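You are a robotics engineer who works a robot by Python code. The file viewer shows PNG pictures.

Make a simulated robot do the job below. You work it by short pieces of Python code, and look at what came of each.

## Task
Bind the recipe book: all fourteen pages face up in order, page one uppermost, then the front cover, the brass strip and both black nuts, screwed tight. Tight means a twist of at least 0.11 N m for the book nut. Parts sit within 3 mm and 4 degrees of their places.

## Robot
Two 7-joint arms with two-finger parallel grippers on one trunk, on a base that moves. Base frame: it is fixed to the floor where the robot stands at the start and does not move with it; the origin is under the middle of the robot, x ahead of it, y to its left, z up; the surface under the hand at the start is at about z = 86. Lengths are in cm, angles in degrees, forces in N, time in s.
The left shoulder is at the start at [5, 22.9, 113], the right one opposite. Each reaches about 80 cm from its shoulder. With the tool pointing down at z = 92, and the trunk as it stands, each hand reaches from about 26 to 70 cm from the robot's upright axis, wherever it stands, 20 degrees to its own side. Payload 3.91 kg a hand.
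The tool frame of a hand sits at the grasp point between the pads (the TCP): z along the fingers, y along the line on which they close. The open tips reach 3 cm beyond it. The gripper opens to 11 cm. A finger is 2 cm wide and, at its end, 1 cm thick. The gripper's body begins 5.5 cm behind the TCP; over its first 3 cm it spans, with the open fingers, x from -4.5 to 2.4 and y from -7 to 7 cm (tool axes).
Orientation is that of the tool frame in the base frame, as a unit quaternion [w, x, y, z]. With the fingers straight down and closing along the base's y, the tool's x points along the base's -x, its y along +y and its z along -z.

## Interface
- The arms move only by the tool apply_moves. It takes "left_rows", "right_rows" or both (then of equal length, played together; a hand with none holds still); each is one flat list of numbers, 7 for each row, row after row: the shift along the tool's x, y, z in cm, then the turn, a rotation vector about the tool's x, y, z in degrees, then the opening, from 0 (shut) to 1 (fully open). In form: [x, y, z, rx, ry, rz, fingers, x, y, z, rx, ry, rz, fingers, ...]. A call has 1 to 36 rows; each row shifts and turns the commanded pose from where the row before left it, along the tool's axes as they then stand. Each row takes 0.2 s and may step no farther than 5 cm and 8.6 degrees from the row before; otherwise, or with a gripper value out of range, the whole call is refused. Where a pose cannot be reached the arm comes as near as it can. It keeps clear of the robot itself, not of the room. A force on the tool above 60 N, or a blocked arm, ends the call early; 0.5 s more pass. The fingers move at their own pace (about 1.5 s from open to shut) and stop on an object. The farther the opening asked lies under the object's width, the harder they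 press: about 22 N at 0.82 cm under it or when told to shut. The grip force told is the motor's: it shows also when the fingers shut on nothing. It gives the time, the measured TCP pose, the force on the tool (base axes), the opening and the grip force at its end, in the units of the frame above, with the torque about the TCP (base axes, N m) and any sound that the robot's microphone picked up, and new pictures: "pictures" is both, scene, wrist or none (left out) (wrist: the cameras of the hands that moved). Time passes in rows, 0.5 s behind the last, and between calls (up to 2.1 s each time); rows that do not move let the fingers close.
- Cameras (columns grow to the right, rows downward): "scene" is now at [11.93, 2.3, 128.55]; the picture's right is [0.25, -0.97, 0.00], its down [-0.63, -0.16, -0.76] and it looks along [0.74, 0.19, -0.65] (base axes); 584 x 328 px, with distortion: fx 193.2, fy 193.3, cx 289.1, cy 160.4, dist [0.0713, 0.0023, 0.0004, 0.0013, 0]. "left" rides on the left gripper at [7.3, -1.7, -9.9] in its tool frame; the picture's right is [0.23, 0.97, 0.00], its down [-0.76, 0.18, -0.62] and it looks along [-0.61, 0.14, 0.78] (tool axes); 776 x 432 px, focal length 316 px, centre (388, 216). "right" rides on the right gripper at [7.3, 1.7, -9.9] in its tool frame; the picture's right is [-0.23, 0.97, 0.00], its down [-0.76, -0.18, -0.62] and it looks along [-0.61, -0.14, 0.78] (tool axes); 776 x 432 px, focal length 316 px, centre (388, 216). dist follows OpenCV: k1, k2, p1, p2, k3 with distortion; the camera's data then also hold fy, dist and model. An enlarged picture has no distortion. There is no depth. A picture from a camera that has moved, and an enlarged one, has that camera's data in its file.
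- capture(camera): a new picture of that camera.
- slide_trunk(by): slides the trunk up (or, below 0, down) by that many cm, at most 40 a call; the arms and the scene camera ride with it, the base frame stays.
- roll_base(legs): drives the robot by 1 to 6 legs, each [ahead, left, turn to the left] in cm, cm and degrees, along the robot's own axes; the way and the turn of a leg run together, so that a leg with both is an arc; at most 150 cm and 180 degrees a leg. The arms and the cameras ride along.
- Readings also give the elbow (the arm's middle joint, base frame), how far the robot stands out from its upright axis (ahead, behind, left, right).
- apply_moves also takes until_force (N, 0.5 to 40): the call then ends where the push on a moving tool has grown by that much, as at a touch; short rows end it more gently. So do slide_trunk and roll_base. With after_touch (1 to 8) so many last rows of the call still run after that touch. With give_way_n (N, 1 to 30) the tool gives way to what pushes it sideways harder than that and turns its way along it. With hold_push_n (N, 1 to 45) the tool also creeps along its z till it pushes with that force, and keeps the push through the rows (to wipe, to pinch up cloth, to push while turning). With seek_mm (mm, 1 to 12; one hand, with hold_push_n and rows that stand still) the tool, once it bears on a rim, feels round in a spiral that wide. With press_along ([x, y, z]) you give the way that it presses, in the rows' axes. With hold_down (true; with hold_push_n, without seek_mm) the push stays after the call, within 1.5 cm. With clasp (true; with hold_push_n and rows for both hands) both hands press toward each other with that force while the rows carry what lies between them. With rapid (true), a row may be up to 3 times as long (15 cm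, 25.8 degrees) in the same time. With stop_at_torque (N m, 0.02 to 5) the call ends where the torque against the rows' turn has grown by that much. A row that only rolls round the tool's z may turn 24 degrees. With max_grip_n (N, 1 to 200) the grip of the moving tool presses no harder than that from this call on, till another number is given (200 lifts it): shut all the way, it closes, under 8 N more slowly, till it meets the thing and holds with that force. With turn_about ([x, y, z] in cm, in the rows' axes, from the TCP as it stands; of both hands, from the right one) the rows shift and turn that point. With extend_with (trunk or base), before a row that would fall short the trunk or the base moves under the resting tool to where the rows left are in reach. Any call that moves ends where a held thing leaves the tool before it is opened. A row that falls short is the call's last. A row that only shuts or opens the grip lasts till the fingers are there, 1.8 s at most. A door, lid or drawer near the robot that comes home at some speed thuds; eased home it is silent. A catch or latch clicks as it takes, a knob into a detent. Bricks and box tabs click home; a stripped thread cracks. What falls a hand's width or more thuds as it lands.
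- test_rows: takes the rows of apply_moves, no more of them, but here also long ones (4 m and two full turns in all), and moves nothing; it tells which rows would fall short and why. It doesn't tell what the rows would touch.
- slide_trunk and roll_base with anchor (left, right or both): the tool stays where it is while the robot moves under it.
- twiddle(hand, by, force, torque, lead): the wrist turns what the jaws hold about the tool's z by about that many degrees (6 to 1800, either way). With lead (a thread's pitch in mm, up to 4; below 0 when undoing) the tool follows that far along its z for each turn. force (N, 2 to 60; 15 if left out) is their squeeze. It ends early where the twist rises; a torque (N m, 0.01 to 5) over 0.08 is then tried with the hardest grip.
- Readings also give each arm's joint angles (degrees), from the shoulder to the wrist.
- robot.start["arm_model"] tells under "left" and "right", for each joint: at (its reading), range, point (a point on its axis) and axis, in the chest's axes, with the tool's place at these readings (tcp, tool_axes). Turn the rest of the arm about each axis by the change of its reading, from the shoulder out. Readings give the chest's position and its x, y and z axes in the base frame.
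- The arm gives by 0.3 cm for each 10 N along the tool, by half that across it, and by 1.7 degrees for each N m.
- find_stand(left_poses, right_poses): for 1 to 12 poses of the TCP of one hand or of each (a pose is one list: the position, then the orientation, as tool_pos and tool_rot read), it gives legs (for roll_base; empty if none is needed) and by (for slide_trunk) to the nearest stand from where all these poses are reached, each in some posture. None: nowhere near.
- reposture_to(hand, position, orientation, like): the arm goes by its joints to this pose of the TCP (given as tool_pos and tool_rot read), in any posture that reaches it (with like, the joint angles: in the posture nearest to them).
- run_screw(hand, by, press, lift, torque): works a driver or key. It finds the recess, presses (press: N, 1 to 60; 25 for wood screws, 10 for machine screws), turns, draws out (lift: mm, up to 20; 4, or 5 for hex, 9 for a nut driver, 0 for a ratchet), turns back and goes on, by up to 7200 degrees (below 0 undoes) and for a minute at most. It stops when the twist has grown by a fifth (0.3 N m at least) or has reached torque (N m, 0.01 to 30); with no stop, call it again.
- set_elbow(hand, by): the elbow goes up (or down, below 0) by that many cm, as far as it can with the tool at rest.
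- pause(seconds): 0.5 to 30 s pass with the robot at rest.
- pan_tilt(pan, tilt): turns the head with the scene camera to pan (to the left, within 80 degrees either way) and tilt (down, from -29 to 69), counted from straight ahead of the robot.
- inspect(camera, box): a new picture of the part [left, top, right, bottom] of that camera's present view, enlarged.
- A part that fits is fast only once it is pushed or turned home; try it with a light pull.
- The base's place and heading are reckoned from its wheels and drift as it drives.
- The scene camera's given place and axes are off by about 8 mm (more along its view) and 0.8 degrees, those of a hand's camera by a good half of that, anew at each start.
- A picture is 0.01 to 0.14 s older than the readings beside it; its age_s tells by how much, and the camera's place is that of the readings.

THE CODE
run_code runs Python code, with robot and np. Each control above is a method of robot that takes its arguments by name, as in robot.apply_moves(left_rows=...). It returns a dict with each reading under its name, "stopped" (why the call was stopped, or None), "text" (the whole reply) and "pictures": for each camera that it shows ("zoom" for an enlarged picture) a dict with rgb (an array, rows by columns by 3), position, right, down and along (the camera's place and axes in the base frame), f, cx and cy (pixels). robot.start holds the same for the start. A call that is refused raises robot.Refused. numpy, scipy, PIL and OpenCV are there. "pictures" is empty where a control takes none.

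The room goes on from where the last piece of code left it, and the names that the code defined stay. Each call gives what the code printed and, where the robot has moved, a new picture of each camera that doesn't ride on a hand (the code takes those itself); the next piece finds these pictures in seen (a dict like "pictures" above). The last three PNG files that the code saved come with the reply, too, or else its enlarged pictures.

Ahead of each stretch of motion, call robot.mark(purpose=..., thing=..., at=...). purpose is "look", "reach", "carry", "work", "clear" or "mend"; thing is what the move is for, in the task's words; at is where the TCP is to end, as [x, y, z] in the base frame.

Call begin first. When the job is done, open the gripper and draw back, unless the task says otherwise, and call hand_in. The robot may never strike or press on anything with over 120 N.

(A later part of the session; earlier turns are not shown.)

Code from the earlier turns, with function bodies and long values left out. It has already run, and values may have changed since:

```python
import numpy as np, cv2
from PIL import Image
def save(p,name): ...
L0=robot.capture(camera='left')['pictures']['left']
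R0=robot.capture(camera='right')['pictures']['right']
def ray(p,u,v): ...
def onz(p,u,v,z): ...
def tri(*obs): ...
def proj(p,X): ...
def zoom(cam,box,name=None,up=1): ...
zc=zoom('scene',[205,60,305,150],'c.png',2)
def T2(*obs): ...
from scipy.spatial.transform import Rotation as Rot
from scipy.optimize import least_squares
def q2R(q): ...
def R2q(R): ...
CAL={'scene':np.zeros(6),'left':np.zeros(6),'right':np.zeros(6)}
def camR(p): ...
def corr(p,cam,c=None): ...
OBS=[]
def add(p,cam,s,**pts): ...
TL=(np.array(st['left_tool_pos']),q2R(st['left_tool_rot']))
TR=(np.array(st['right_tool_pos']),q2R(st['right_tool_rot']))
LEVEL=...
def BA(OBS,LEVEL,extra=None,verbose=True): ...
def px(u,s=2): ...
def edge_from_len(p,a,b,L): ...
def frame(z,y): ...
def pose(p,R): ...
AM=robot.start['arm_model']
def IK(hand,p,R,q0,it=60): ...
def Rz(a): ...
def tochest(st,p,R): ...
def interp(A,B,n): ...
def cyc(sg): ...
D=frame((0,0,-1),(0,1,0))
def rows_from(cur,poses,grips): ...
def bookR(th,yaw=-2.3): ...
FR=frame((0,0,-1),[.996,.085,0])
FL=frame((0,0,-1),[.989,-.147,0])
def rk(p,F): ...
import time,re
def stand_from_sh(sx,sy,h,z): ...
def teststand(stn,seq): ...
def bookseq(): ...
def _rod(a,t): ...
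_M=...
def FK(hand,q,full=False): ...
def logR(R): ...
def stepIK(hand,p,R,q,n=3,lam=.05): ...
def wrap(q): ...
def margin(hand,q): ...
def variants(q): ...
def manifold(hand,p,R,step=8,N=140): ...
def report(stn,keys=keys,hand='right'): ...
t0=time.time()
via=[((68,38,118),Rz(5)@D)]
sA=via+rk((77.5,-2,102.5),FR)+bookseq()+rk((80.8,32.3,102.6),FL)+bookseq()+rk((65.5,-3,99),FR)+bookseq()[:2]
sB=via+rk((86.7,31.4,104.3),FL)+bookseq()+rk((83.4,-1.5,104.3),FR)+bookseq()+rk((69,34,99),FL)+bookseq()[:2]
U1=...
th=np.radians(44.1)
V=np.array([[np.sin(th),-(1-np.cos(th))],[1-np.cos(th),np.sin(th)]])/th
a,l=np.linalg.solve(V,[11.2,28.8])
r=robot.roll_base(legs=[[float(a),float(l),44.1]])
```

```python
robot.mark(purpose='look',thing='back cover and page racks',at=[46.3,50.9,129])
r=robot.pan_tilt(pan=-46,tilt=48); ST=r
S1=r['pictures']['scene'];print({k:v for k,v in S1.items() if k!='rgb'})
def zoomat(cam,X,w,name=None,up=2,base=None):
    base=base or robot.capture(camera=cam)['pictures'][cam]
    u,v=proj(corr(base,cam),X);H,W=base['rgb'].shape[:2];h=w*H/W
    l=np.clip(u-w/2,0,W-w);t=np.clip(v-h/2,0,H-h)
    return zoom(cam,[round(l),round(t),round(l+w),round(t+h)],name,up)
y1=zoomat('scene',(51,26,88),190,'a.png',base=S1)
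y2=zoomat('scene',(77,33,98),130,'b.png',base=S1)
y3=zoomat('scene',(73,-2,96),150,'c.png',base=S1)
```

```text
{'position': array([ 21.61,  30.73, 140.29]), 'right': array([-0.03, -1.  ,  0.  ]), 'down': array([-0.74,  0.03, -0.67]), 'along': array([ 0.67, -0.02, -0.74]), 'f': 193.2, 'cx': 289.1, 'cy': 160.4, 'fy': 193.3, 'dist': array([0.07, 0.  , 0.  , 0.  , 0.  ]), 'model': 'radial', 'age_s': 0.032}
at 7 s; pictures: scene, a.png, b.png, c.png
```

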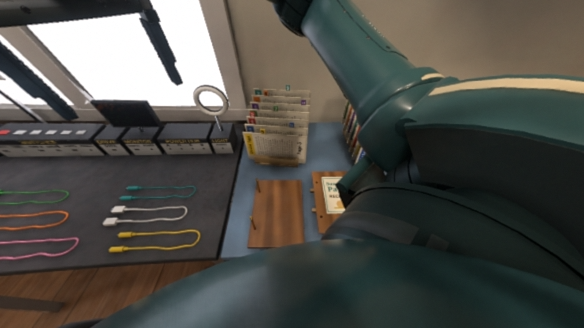

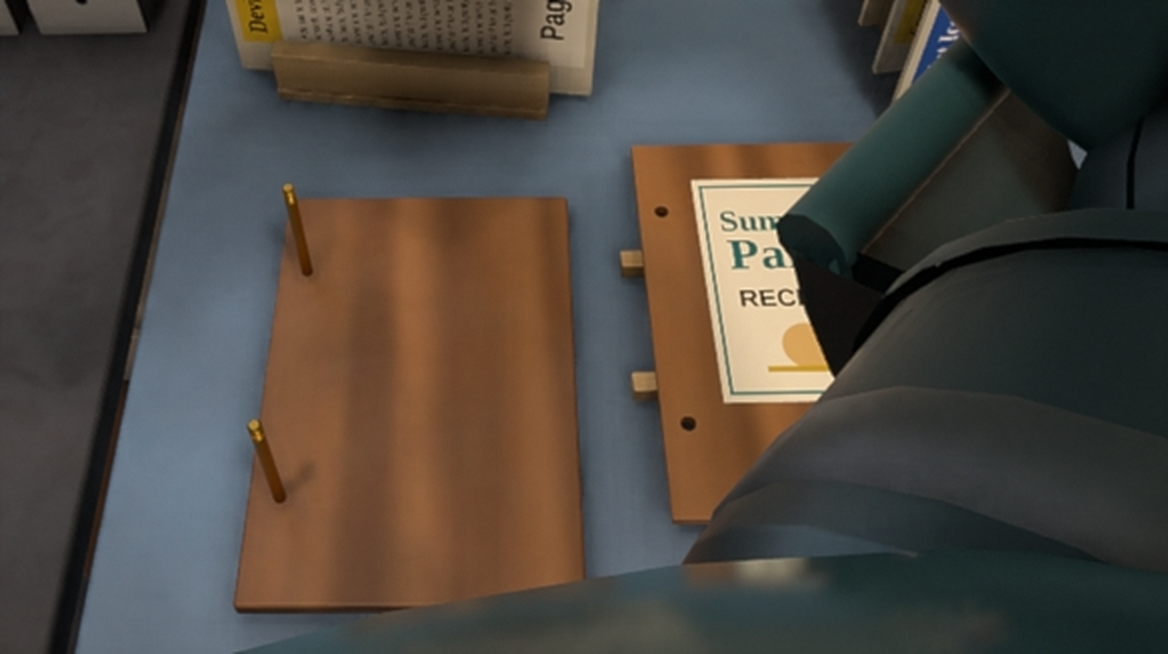

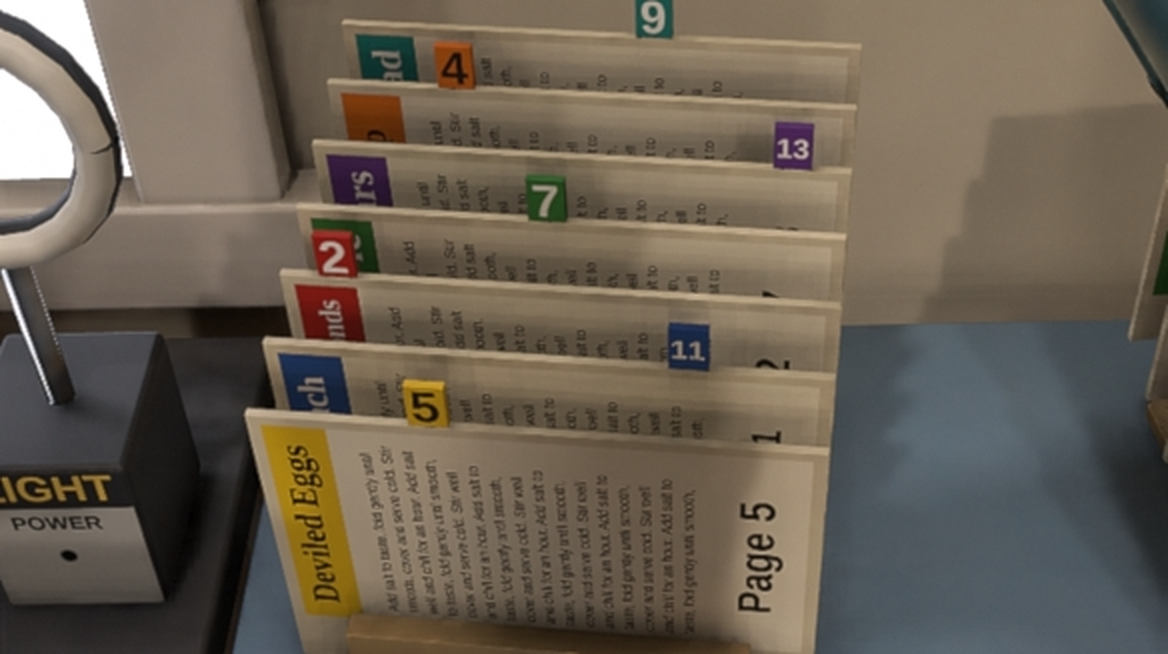

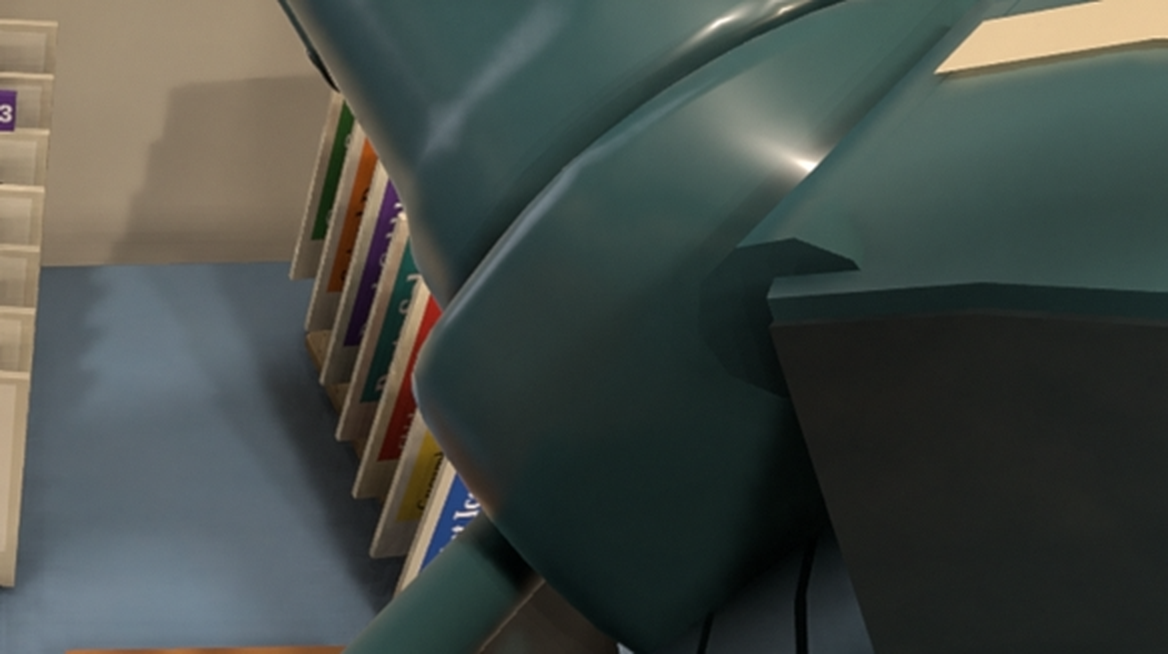

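```python
R1=robot.capture(camera='right')['pictures']['right'];save(R1,'a.png')
y4=zoomat('right',(52,30,88),330,'b.png',base=R1)
Image.fromarray(U1['l']['rgb'][0:300,100:620]).resize((1560,900),Image.LANCZOS).save('c.png')
```

```text
at 7 s; pictures: a.png, b.png, c.png
```

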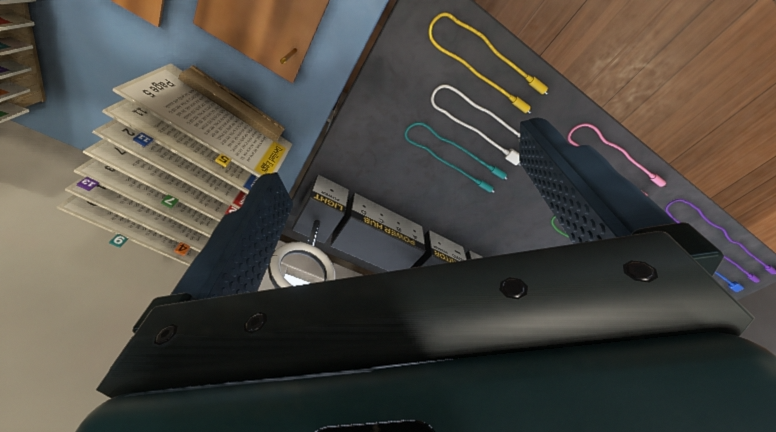

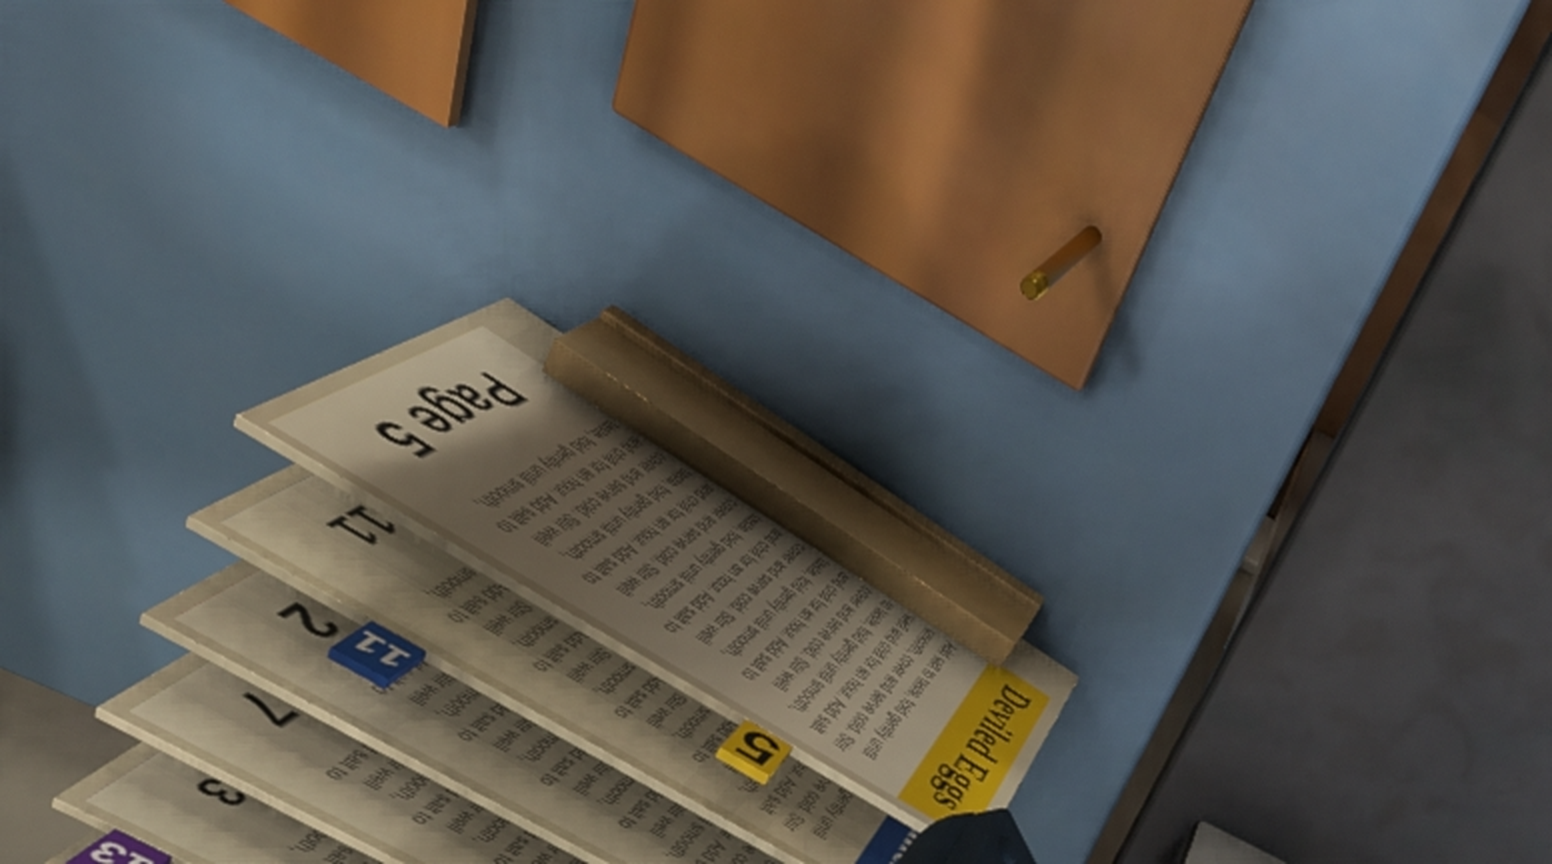

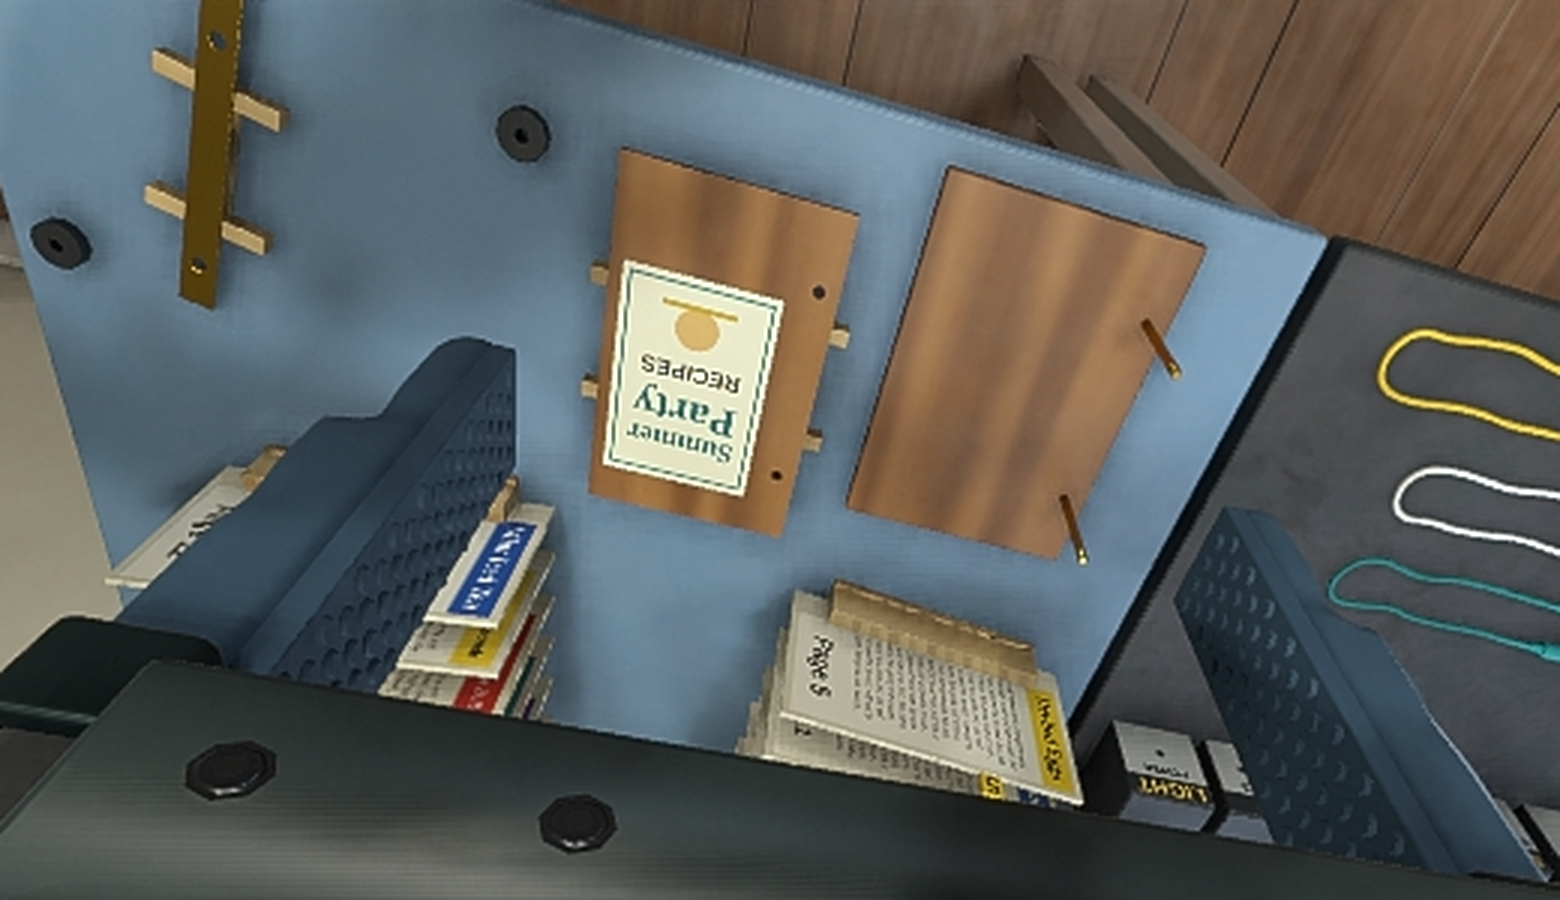

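```python
def addc(p,cam,s,off,**pts):
    for n,(u,v) in pts.items(): OBS.append((p,cam,n,(u+.5)/s-.5+off[0],(v+.5)/s-.5+off[1]))
addc(U1['l'],'left',3,(100,0),shn=(216,41),shf=(198,265),n1=(521,135),n2=(56,244),fhn=(819,292),fhf=(776,475),lab_nr=(624,261),lab_nl=(784,300),lab_fl=(743,496),lab_fr=(603,465),pnt=(1176,374),pft=(1083,559),bfr=(846,506),bfl=(1058,560),ffl=(780,537),ffr=(589,492),p12bl=(554,507),p5br=(794,592))
add(U1['s'],'scene',1,pnt=(143,167),pft=(210.5,86.5),fhn=(342,226.5),fhf=(382.5,141.5),n1=(497,301))
add(U1['s2'],'scene',1,n1=(118,275),n2=(373,230),shf=(297,222),shn=(269,317),fhf=(14,129))
add(zc,'scene',2,L0r=(690,356),L0l=(311,287),L1r=(719,311),L1l=(346,247),L2r=(747,268),L6r=(846,111),L6l=(499,69),L3r=(773,226),L4r=(798,186))
for o in OBS: o[0]['ses']=0
add(y1,'scene',2,pnt=(254,425),pft=(289,188),bfr=(567,198),fhn=(688,423),fhf=(661,211),ffl=(632,146),lab_fl=(691,180),lab_nl=(724,402),p5br=(591,94),bnl=(235,605),p5bl=(242,67))
add(y2,'scene',2,L0l=(245,411),L0r=(829,452),L1l=(263,340),L1r=(835,376),L2l=(280,271),L2r=(841,304),L3l=(297,205),L3r=(846,235),L4l=(313,142),L4r=(851,170),L5l=(328,81),L5r=(856,105),L6l=(343,21),L6r=(861,45))
add(y4,'right',2,pft=(1031,287),bfl=(1081,390),bfr=(613,108),ffl=(450,127),p5br=(508,298),p5bl=(1075,681),L0r=(236,420),L1r=(188,519),L2r=(141,617),L3r=(97,710),L4r=(53,801))
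for p in (y1,y2,y4): p['ses']=1
CURSES=1
def shotkey(p,c): return (c,)+tuple(np.round(p['position'],2))
def BA2(OBS,LEVEL,extra=None,cur=1,verbose=True):
    cnt={}
    for p,c,n,u,v in OBS: cnt.setdefault(n,set()).add(shotkey(p,c))
    OBS=[o for o in OBS if len(cnt[o[2]])>1]
    names=sorted({o[2] for o in OBS}); cams=['scene','left','right']
    shots=sorted({shotkey(o[0],o[1]) for o in OBS}); sess=sorted({o[0]['ses'] for o in OBS}-{cur})
    X0=[tri(*[(corr(p,c),u,v) for p,c,m,u,v in OBS if m==n])[0] for n in names]
    ns=len(shots);i1=18+6*ns;i2=i1+3*len(sess)
    x0=np.r_[np.concatenate([CAL[c] for c in cams]),np.zeros(6*ns+3*len(sess)),np.ravel(X0)]
    sig=np.r_[[.5,.5,.8,.5,.5,.5],[.3,.3,.4,.3,.3,.3]*2]
    first={shotkey(o[0],o[1]):o for o in OBS}
    SP=np.array([first[s][0]['position'] for s in shots]);SR=np.array([camR(first[s][0]) for s in shots]);SC=np.array([cams.index(s[0]) for s in shots]);SS=[first[s][0]['ses'] for s in shots]
    oi=np.array([shots.index(shotkey(o[0],o[1])) for o in OBS]);pi=np.array([names.index(o[2]) for o in OBS])
    xy=[];ff=[]
    for p,c,n,u,v in OBS:
        d=ray(p,u,v)[1];xy.append([d@p['right']/(d@p['along']),d@p['down']/(d@p['along'])]);ff.append(p['f'])
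    xy=np.array(xy);ff=np.array(ff)
    def f(x,ret=False):
        Cc=x[:18].reshape(3,6);N=x[18:i1].reshape(-1,6);Dr=x[i1:i2].reshape(-1,3);X=x[i2:].reshape(-1,3)
        c=Cc[SC]+N
        pos=SP+np.einsum('nij,nj->ni',SR,c[:,:3]);R=SR@Rot.from_rotvec(np.radians(c[:,3:])).as_matrix()
        for k,s in enumerate(sess):
            M=Rz(Dr[k,2]);m=np.array(SS)==s
            pos[m]=(pos[m]-[55,20,0])@M.T+[55+Dr[k,0],20+Dr[k,1],0];R[m]=M@R[m]
        d=np.einsum('nji,nj->ni',R[oi],X[pi]-pos[oi]);e=(d[:,:2]/d[:,2:]-xy)*ff[:,None]/0.7
        Cd={cn:Cc[i] for i,cn in enumerate(cams)};P={n:X[i] for i,n in enumerate(names)}
        if ret: return Cd,P,e,dict(zip(sess,Dr)),dict(zip(shots,N))
        r=[e.ravel(),x[:18]/sig,(N/[.06,.06,.06,.08,.08,.08]).ravel(),Dr.ravel()/3]
        for g in LEVEL:
            zz=np.array([P[n][2] for n in g if n in P])
            if len(zz)>1: r.append((zz-zz.mean())/0.03)
        if extra: r.append(np.array(extra(Cd,P)))
        return np.concatenate(r)
    s=least_squares(f,x0,loss='soft_l1',f_scale=2)
    C,P,e,Dr,N=f(s.x,True)
    if verbose:
        print(C,'\ndrift',Dr,'rms',np.sqrt((e**2).mean()))
        for o,ee in zip(OBS,e):
            if np.abs(ee).max()>2.5: print('big',o[1],o[2],ee)
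    return C,P,Dr,N
LEVEL+=[['p5br','p5bl']]+[[f'L{k}l',f'L{k}r'] for k in range(7)]
C,P,DR,NN=BA2(OBS,LEVEL)
for n in P: print(n,P[n])
print(np.linalg.norm(P['pnt']-P['pft']),np.linalg.norm(P['fhn']-P['fhf']),np.linalg.norm(P['L0l']-P['L0r']))
for k,v in NN.items(): print(k,v)
```

```text
{'scene': array([ 0.03,  0.42,  0.09, -0.41, -0.67,  0.46]), 'left': array([-0.06,  0.1 , -0.26, -0.52, -0.25, -0.2 ]), 'right': array([-0.2 , -0.03,  0.18,  0.43, -0.34, -0.33])} 
drift {0: array([-0.26,  0.25,  0.33])} rms 0.5075526832449624
L0l [70.37 44.79 99.33]
L0r [67.28 24.09 99.33]
L1l [ 73.3   44.32 100.23]
L1r [ 70.21  23.64 100.24]
L2r [ 73.2   23.18 101.12]
L3r [ 76.12  22.76 102.04]
L4r [ 79.07  22.32 102.95]
L6l [ 88.11  42.05 104.69]
L6r [ 85.06  21.44 104.69]
bfl [60.23 41.14 86.69]
bfr [59.7  26.14 86.71]
bnl [38.97 41.84 86.7 ]
bnr [38.5  26.82 86.7 ]
ffl [62.43 22.33 87.57]
ffr [62.12  9.64 87.57]
fhf [57.97 21.23 87.57]
fhn [46.05 21.51 87.57]
fnl [41.59 22.75 87.57]
fnr [41.36 10.1  87.55]
lab_fl [59.97 19.42 87.58]
lab_fr [59.76 10.45 87.57]
lab_nl [47.03 19.71 87.59]
lab_nr [46.84 10.75 87.57]
n1 [42.05  5.04 87.1 ]
n2 [ 53.68 -19.95  87.1 ]
p12bl [64.34  7.39 86.59]
p12br [ 66.28 -13.37  86.59]
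p5bl [70.41 44.73 86.59]
p5br [67.12 24.12 86.59]
pft [55.5  39.83 94.04]
pnt [43.57 40.27 94.03]
sfl [ 55.38 -12.11  87.23]
sfr [ 54.96 -13.8   87.25]
shf [ 52.82 -12.37  87.26]
shn [41.27 -9.38 87.26]
t11 [ 70.85  28.7  101.95]
11.937918204454785 11.923572077056459 20.93135931039407
('left', np.float64(28.11), np.float64(20.25), np.float64(128.2)) [ 0.01 -0.   -0.02 -0.02  0.   -0.  ]
('left', np.float64(28.15), np.float64(20.3), np.float64(141.14)) [-0.01  0.01  0.01 -0.01 -0.02 -0.01]
('right', np.float64(33.51), np.float64(-6.94), np.float64(125.88)) [ 0.   -0.02  0.01  0.02 -0.03 -0.02]
('right', np.float64(39.8), np.float64(47.28), np.float64(138.87)) [-0.01  0.02 -0.01  0.    0.01  0.  ]
('scene', np.float64(11.93), np.float64(2.3), np.float64(128.55)) [-0.   -0.03  0.01  0.   -0.02 -0.03]
('scene', np.float64(11.95), np.float64(2.3), np.float64(141.5)) [ 0.01  0.02 -0.01 -0.01 -0.    0.05]
('scene', np.float64(21.61), np.float64(30.73), np.float64(140.29)) [-0.    0.02  0.   -0.01  0.01 -0.01]
at 7 s; pictures: none, as the robot has not moved
```

```python
CAL.update(C)
print('ring',tri((corr(S1,'scene'),211,101),(corr(R1,'right'),301,266)))
print('ring r',tri((corr(S1,'scene'),228,103),(corr(R1,'right'),272,255)))
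def cur(hand,st=None):
    st=st or ST; return np.array(st[hand+'_tool_pos']),q2R(st[hand+'_tool_rot'])
def stand(st=None):
    st=st or ST; return (st['robot x, y, heading'][0],st['robot x, y, heading'][1],st['robot x, y, heading'][2],st['chest position'][2])
def toworld(stn,p,R):
    M=Rz(stn[2]);return M@p+[stn[0],stn[1],stn[3]],M@R
CAMT={}
for h,p,T in (('left',L0,TL),('right',R0,TR)):
    CAMT[h]=(np.array([7.3,-1.7 if h=='left' else 1.7,-9.9]),T[1].T@camR(p))
def toolforcam(h,Cc,X,uv,upw):
    d=np.array(X,float)-Cc;d/=np.linalg.norm(d)
    dc=np.array([(uv[0]-388)/316.3,(uv[1]-216)/316.3,1]);dt=CAMT[h][1]@(dc/np.linalg.norm(dc))
    R=Rot.align_vectors([d,upw],[dt,[1,0,0]],weights=[1000,1])[0].as_matrix()
    return np.array(Cc)-R@CAMT[h][0],R
LOBS=toolforcam('left',np.array([43,59,116.]),(49.7,39,93),(388,85),np.array([0.1,-1,0.3]))
print(LOBS)
report(stand(),{'obs':LOBS},'left')
RN=np.array([.9957,.0924,0]);LN=np.array([.9892,-.1468,0])
FR=frame((0,0,-1),RN);FL=frame((0,0,-1),LN)
def slot(side,k):
    if side=='R': return np.array([65.31,-2.99,99.33])+RN*(3*k+.15)+[0,0,.9*k],FR
    return np.array([68.82,34.43,99.33])+LN*(3*k+.15)+[0,0,.895*k],FL
p4,_=slot('R',4);print(p4)
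T=(p4+[0,0,8],FR)
m=manifold('right',*tochest(stand(),*T))
for x in m:
    if x[0]>15 and x[1][2]<30 and x[1][5]>0: print(round(x[0]),x[1].round(),toworld(stand(),x[2],np.eye(3))[0].round())
```

```text
ring (array([ 75.85,  53.46, 107.26]), [0.05, 0.05])
ring r (array([ 78.42,  49.32, 104.95]), [0.0, 0.0])
(array([ 44.42,  54.7 , 104.44]), array([[-0.05, -0.96,  0.27],
       [-0.55, -0.2 , -0.81],
       [ 0.83, -0.19, -0.52]]))
stand [ 11.3  29.   44.1 125.9]
   obs 50 [ 74.  27. -88.  87. -48.  57. -89.] [ 10.  77. 118.]
[ 77.41  -1.87 102.93]
36 [ 32. 111. -50.  77. -69.  79. -80.] [ 48.  -8. 135.]
33 [ 38. 109. -52.  77. -72.  82. -79.] [ 48.  -8. 134.]
31 [ 44. 108. -55.  77. -76.  84. -78.] [ 48.  -9. 132.]
28 [ 51. 107. -58.  77. -78.  87. -78.] [ 48.  -9. 131.]
26 [ 57. 106. -61.  77. -81.  89. -77.] [ 48.  -9. 130.]
24 [ 63. 105. -65.  77. -83.  91. -77.] [ 48.  -9. 129.]
23 [ 70. 104. -69.  77. -86.  92. -77.] [ 48.  -9. 129.]
21 [ 76. 104. -73.  77. -88.  94. -77.] [ 48.  -9. 128.]
19 [ 82. 103. -77.  77. -89.  96. -77.] [ 48.  -9. 127.]
18 [ 89. 103. -81.  77. -91.  97. -77.] [ 49.  -9. 126.]
16 [ 95. 103. -86.  77. -93.  99. -77.] [ 49.  -9. 126.]
15 [101. 103. -90.  77. -95. 100. -77.] [ 49.  -9. 125.]
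16 [ -11.  131.  -50.   77.  -24.   58. -102.] [ 51.   2. 144.]
18 [ -7. 129. -49.  77. -29.  59. -98.] [ 51.   0. 144.]
20 [ -3. 127. -48.  77. -35.  61. -95.] [ 50.  -1. 143.]
23 [  1. 124. -47.  77. -40.  63. -92.] [ 50.  -2. 142.]
25 [  5. 122. -46.  77. -45.  65. -89.] [ 50.  -3. 141.]
27 [ 10. 120. -46.  77. -51.  68. -87.] [ 49.  -4. 140.]
29 [ 15. 118. -46.  77. -55.  70. -85.] [ 49.  -5. 139.]
32 [ 20. 115. -47.  77. -60.  73. -83.] [ 49.  -6. 138.]
34 [ 25. 113. -48.  77. -64.  76. -81.] [ 49.  -7. 136.]
at 7 s; pictures: none, as the robot has not moved
```

```python
from scipy.interpolate import PchipInterpolator, CubicSpline
from scipy.spatial.transform import Slerp
from scipy.ndimage import gaussian_filter1d
def path(start,wps,g0,vmax=4.2,wmax=7.8,blend=1.5,n=None,ease=True):
    # wps: (p,R,grip). polyline in pose space, corners rounded, resampled with soft start and stop
    Ps=[np.array(start[0],float)]+[np.array(w[0],float) for w in wps];Rs=[start[1]]+[w[1] for w in wps];G=[g0]+[w[2] for w in wps]
    s=[0]
    for i in range(1,len(Ps)):
        s.append(s[-1]+max(np.linalg.norm(Ps[i]-Ps[i-1])/vmax,np.degrees(np.linalg.norm(logR(Rs[i-1].T@Rs[i])))/wmax,1e-3))
    s=np.array(s);N=400;t=np.linspace(0,s[-1],N)
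    Pp=np.array([np.interp(t,s,np.array(Ps)[:,i]) for i in range(3)]).T
    Q=Slerp(s,Rot.from_matrix(np.array(Rs)))(np.clip(t,0,s[-1])).as_quat()
    for i in range(1,N):
        if Q[i]@Q[i-1]<0:Q[i]*=-1
    A=np.c_[Pp,Q]
    if blend>0 and len(wps)>1:
        sg=blend/2/(s[-1]/N);pad=min(N-1,int(4*sg)+1)
        E=np.vstack([2*A[0]-A[pad:0:-1],A,2*A[-1]-A[-2:-pad-2:-1]]);A=gaussian_filter1d(E,sg,axis=0)[pad:-pad]
    gg=np.interp(t,s,G)
    if n is None: n=int(np.ceil(s[-1]))+(1 if ease and s[-1]>1.5 else 0)
    w=np.ones(n)
    if ease and n>2: w[0]=w[-1]=.5
    u=np.cumsum(w)/w.sum()*s[-1]
    B=np.array([np.interp(u,t,A[:,i]) for i in range(7)]).T
    poses=[(b[:3],Rot.from_quat(b[3:]).as_matrix()) for b in B];poses[-1]=(Ps[-1],Rs[-1])
    return poses,[float(x) for x in np.interp(u,t,gg)]
GR={'left':1.,'right':1.}
def brief(r,h='right'):
    print(h,'t',r['clock'],'pos',r[h+'_tool_pos'],'F',r[h+'_wrist_force'],'T',r[h+'_ft_torque'],'w',r[h+'_gripper_width'],'ff',r[h+'_finger_force'],'q',np.round(r[h+'_joint angles']),'cz',r['chest position'][2],'stopped',r['stopped'])
    std=('clock','left_','right_','trunk travel','robot x','stands out','chest ','head pan')
    for l in r['text'].split('\n'):
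        if not l.startswith(std): print('   >',l)
def go(hand,wps,test=False,check=True,vmax=4.2,wmax=7.8,blend=1.5,n=None,ease=True,tail=0,**kw):
    global ST
    c=cur(hand);ps,g=path(c,wps,GR[hand],vmax,wmax,blend,n,ease)
    ps+=[ps[-1]]*tail;g+=[g[-1]]*tail
    rows=rows_from(c,ps,g)
    if check or test:
        t=robot.test_rows(**{hand+'_rows':rows})['text']
        if test: print(len(ps),t);return ps
        if 'every row' not in t: raise RuntimeError(t)
    ST=robot.apply_moves(**{hand+'_rows':rows},**kw);GR[hand]=g[-1];brief(ST,hand);return ST
LOBS=toolforcam('left',np.array([43,61,117.]),(49.7,39,93),(388,90),np.array([0.1,-1,0.3]))
OP=1.7/11
wr=[((66,36,122),Rz(5)@D,.6),(p4+[0,0,13],FR,OP),(p4+[0,0,7.5],FR,OP)]
wl=[(LOBS[0],LOBS[1],1.)]
pr,gr=path(cur('right'),wr,1.);pl,gl=path(cur('left'),wl,1.,n=len(pr))
print(len(pr),robot.test_rows(right_rows=rows_from(cur('right'),pr,gr),left_rows=rows_from(cur('left'),pl,gl))['text'])
print(np.abs(np.array(rows_from(cur('left'),pl,gl)).reshape(-1,7)).max(0))
seq=pr+[(p4,FR),(p4+[0,0,14.5],FR)]+bookseq()+rk(slot('L',4)[0],FL)
print(robot.test_rows(right_rows=rows_from(cur('right'),seq,.1))['text'])
print(LOBS)
```

```text
20 left hand would fall short: row 14, 15, 16, 17, 18, 19, 20 (row 14: joint 1, 2 at its end (1 is at the shoulder); short by 1.9 cm and 4.0 degrees; another posture of the arm reaches the last pose; with extend_with the robot looks for a place from which the rows are in reach)
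[0.81 1.33 1.59 2.   2.61 2.46 1.  ]
every row is in reach
(array([ 44.31,  56.24, 105.61]), array([[-0.05, -0.96,  0.26],
       [-0.52, -0.2 , -0.83],
       [ 0.85, -0.18, -0.49]]))
at 7 s; pictures: scene
```

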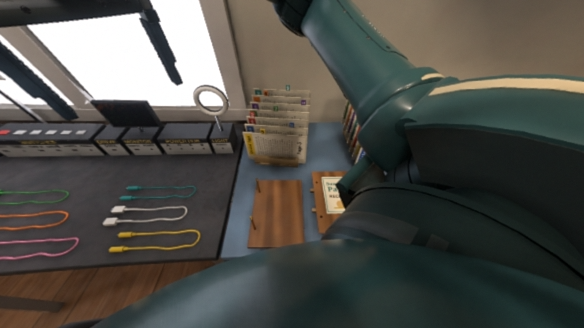

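```python
ql=np.array(ST['left_joint angles'])
m=manifold('left',*tochest(stand(),*LOBS),step=12)
for x in sorted([x for x in m if x[0]>8],key=lambda x:np.abs(x[1]-ql).max())[:12]:
    print(round(x[0]),x[1].round(),toworld(stand(),x[2],np.eye(3))[0].round(),np.abs(x[1]-ql).max().round())
for Cc in [(38,58,119),(35,58,118),(33,55,117),(38,62,120),(32,60,116),(40,58,123)]:
  for up in ([0.1,-1,0.3],[.6,-1,.3],[-.3,-1,.3]):
    LO=toolforcam('left',np.array(Cc,float),(49.7,39,93),(388,90),np.array(up))
    pl,gl=path(cur('left'),[(LO[0],LO[1],1)],1.,n=20)
    print(Cc,up,robot.test_rows(left_rows=rows_from(cur('left'),pl,gl))['text'][:120])
```

```text
45 [ 61.  25. -68.  85. 119. -70.  98.] [ 10.  75. 113.] 115.0
40 [ 57.  23. -60.  85. 113. -75. 100.] [ 10.  74. 111.] 115.0
31 [ 49.  17. -47.  85. 102. -84. 103.] [ 10.  71. 107.] 120.0
39 [ 66.  26. -75.  85. 125. -66.  95.] [ 10.  76. 115.] 122.0
26 [ 45.  14. -40.  85.  97. -89. 104.] [ 11.  69. 105.] 124.0
20 [ 42.   9. -34.  85.  91. -95. 104.] [ 12.  67. 104.] 128.0
33 [ 71.  27. -82.  85. 131. -63.  92.] [ 10.  77. 117.] 130.0
15 [  39.    4.  -27.   85.   84. -100.  104.] [ 13.  65. 103.] 133.0
26 [ 76.  27. -90.  85. 138. -59.  88.] [ 10.  77. 119.] 137.0
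9 [  37.   -1.  -21.   85.   78. -106.  103.] [ 14.  62. 102.] 138.0
19 [ 81.  27. -97.  85. 145. -57.  84.] [ 10.  77. 121.] 144.0
12 [  86.   27. -103.   85.  152.  -54.   79.] [ 11.  77. 123.] 151.0
(38, 58, 119) [0.1, -1, 0.3] left hand would fall short: row 17, 18, 19, 20 (row 17: joint 1, 2 at its end (1 is at the shoulder); short by 1.0 cm an
(38, 58, 119) [0.6, -1, 0.3] left hand would fall short: row 19, 20 (row 19: joint 1, 2, 5 at its end (1 is at the shoulder); short by 2.0 cm and 5.0
(38, 58, 119) [-0.3, -1, 0.3] left hand would fall short: row 16, 17, 18, 19, 20 (row 16: joint 1, 2 at its end (1 is at the shoulder); short by 1.7 c
(35, 58, 118) [0.1, -1, 0.3] left hand would fall short: row 18, 19, 20 (row 18: joint 1, 5 at its end (1 is at the shoulder); short by 1.8 cm and 4.
(35, 58, 118) [0.6, -1, 0.3] left hand would fall short: row 18, 19, 20 (row 18: joint 1, 5 at its end (1 is at the shoulder); short by 1.0 cm and 3.
(35, 58, 118) [-0.3, -1, 0.3] left hand would fall short: row 17, 18, 19, 20 (row 17: joint 1, 2, 5 at its end (1 is at the shoulder); short by 0.4 cm
(33, 55, 117) [0.1, -1, 0.3] left hand would fall short: row 18, 19, 20 (row 18: joint 1, 5 at its end (1 is at the shoulder); short by 0.9 cm and 2.
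(33, 55, 117) [0.6, -1, 0.3] left hand would fall short: row 18, 19, 20 (row 18: joint 1, 5 at its end (1 is at the shoulder); short by 0.6 cm and 1.
(33, 55, 117) [-0.3, -1, 0.3] left hand would fall short: row 18, 19, 20 (row 18: joint 1, 2, 5 at its end (1 is at the shoulder); short by 0.9 cm and
(38, 62, 120) [0.1, -1, 0.3] left hand would fall short: row 17, 18, 19, 20 (row 17: joint 1, 2, 5 at its end (1 is at the shoulder); short by 1.0 cm
(38, 62, 120) [0.6, -1, 0.3] left hand would fall short: row 18, 19, 20 (row 18: joint 1, 5 at its end (1 is at the shoulder); short by 1.3 cm and 4.
(38, 62, 120) [-0.3, -1, 0.3] left hand would fall short: row 16, 17, 18, 19, 20 (row 16: joint 1, 2 at its end (1 is at the shoulder); short by 1.2 c
(32, 60, 116) [0.1, -1, 0.3] left hand would fall short: row 17, 18, 19, 20 (row 17: joint 1, 5 at its end (1 is at the shoulder); short by 1.6 cm an
(32, 60, 116) [0.6, -1, 0.3] left hand would fall short: row 17, 18, 19, 20 (row 17: joint 1, 5 at its end (1 is at the shoulder); short by 1.3 cm an
(32, 60, 116) [-0.3, -1, 0.3] left hand would fall short: row 17, 18, 19, 20 (row 17: joint 1, 5 at its end (1 is at the shoulder); short by 1.2 cm an
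(40, 58, 123) [0.1, -1, 0.3] left hand would fall short: row 17, 18, 19, 20 (row 17: joint 1, 2 at its end (1 is at the shoulder); short by 1.4 cm an
(40, 58, 123) [0.6, -1, 0.3] left hand would fall short: row 19, 20 (row 19: joint 1, 2 at its end (1 is at the shoulder); short by 0.8 cm and 2.0 de
(40, 58, 123) [-0.3, -1, 0.3] left hand would fall short: row 15, 16, 17, 18, 19, 20 (row 15: joint 1, 2 at its end (1 is at the shoulder); short by 1
at 7 s; pictures: scene
```

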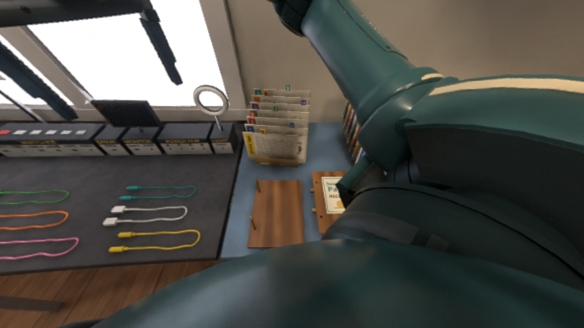

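```python
qt=np.array([61,25,-68,85,119,-70,98.])
for t in np.linspace(0,1,9):
    p,R,ax,pt=FK('left',ql+(qt-ql)*t,True);print(toworld(stand(),p,R)[0].round(),toworld(stand(),pt[3],R)[0].round())
robot.mark(purpose='reach',thing='page 14',at=list(map(float,p4)))
go('right',wr)
R2=robot.capture(camera='right')['pictures']['right'];save(R2,'a.png')
y5=zoom('right',[200,0,620,260],'b.png',2)
```

```text
[ 21.  69. 131.] [ -9.  69. 148.]
[ 17.  77. 131.] [-16.  70. 143.]
[ 13.  82. 128.] [-20.  71. 137.]
[ 12.  85. 122.] [-22.  72. 129.]
[ 15.  85. 116.] [-20.  73. 122.]
[ 22.  82. 110.] [-15.  75. 116.]
[ 31.  76. 107.] [ -8.  76. 112.]
[ 39.  67. 106.] [  1.  76. 111.]
[ 44.  56. 105.] [  9.  75. 113.]
right t 11.3 pos [77.33, -1.84, 110.36] F [0.4, -0.5, -0.3] T [0.02, 0.02, -0.02] w 1.69 ff 0.0 q [ 116.  103. -102.   77.  -99.  102.  -77.] cz 125.81 stopped None
   > right joints allow a turn about the tool's z of: [250.0, -90.0]
at 11 s; pictures: scene, a.png, b.png
```

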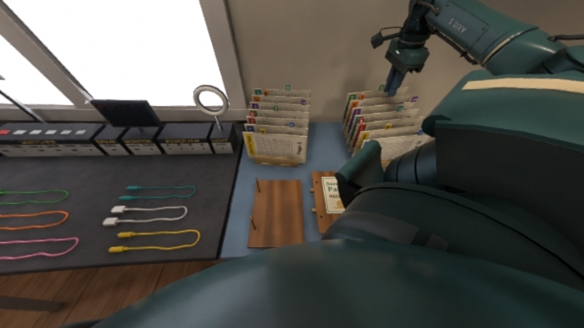

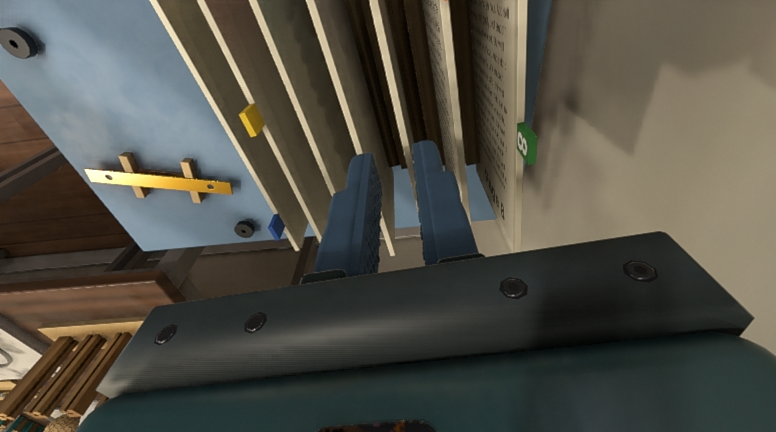

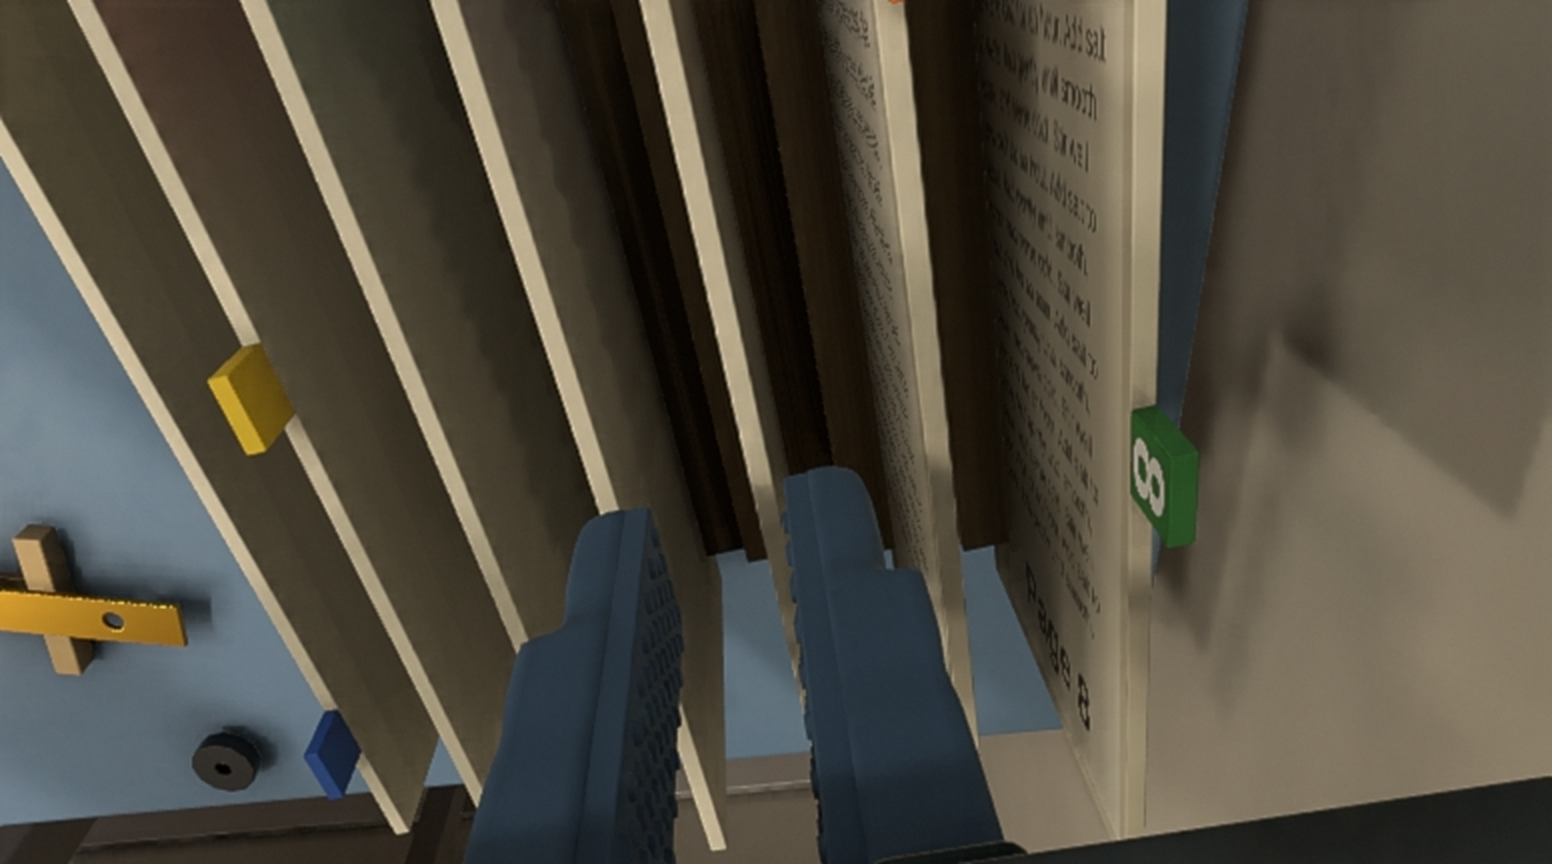

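```python
robot.mark(purpose='look',thing='posts of the back cover',at=list(map(float,LOBS[0])))
ST=robot.reposture_to(hand='left',position=list(map(float,LOBS[0])),orientation=R2q(LOBS[1]),like=list(map(float,qt)));brief(ST,'left');brief(ST)
L2=robot.capture(camera='left')['pictures']['left'];save(L2,'a.png')
y6=zoomat('left',(50,34,89),400,'b.png',base=L2)
S2=robot.capture(camera='scene')['pictures']['scene']
y7=zoomat('scene',(75,-2,103),120,'c.png',base=S2)
```

```text
left t 16.0 pos [44.3, 56.24, 105.61] F [0.4, -1.8, -0.1] T [0.0, -0.02, 0.0] w 10.99 ff 0.0 q [ 60.  24. -65.  84. 117. -72.  98.] cz 125.85 stopped None
right t 16.0 pos [77.28, -1.89, 110.37] F [0.0, -0.3, 0.5] T [0.02, -0.01, 0.0] w 1.69 ff 0.0 q [ 116.  103. -101.   77.  -99.  102.  -77.] cz 125.85 stopped None
at 16 s; pictures: scene, a.png, b.png, c.png
```

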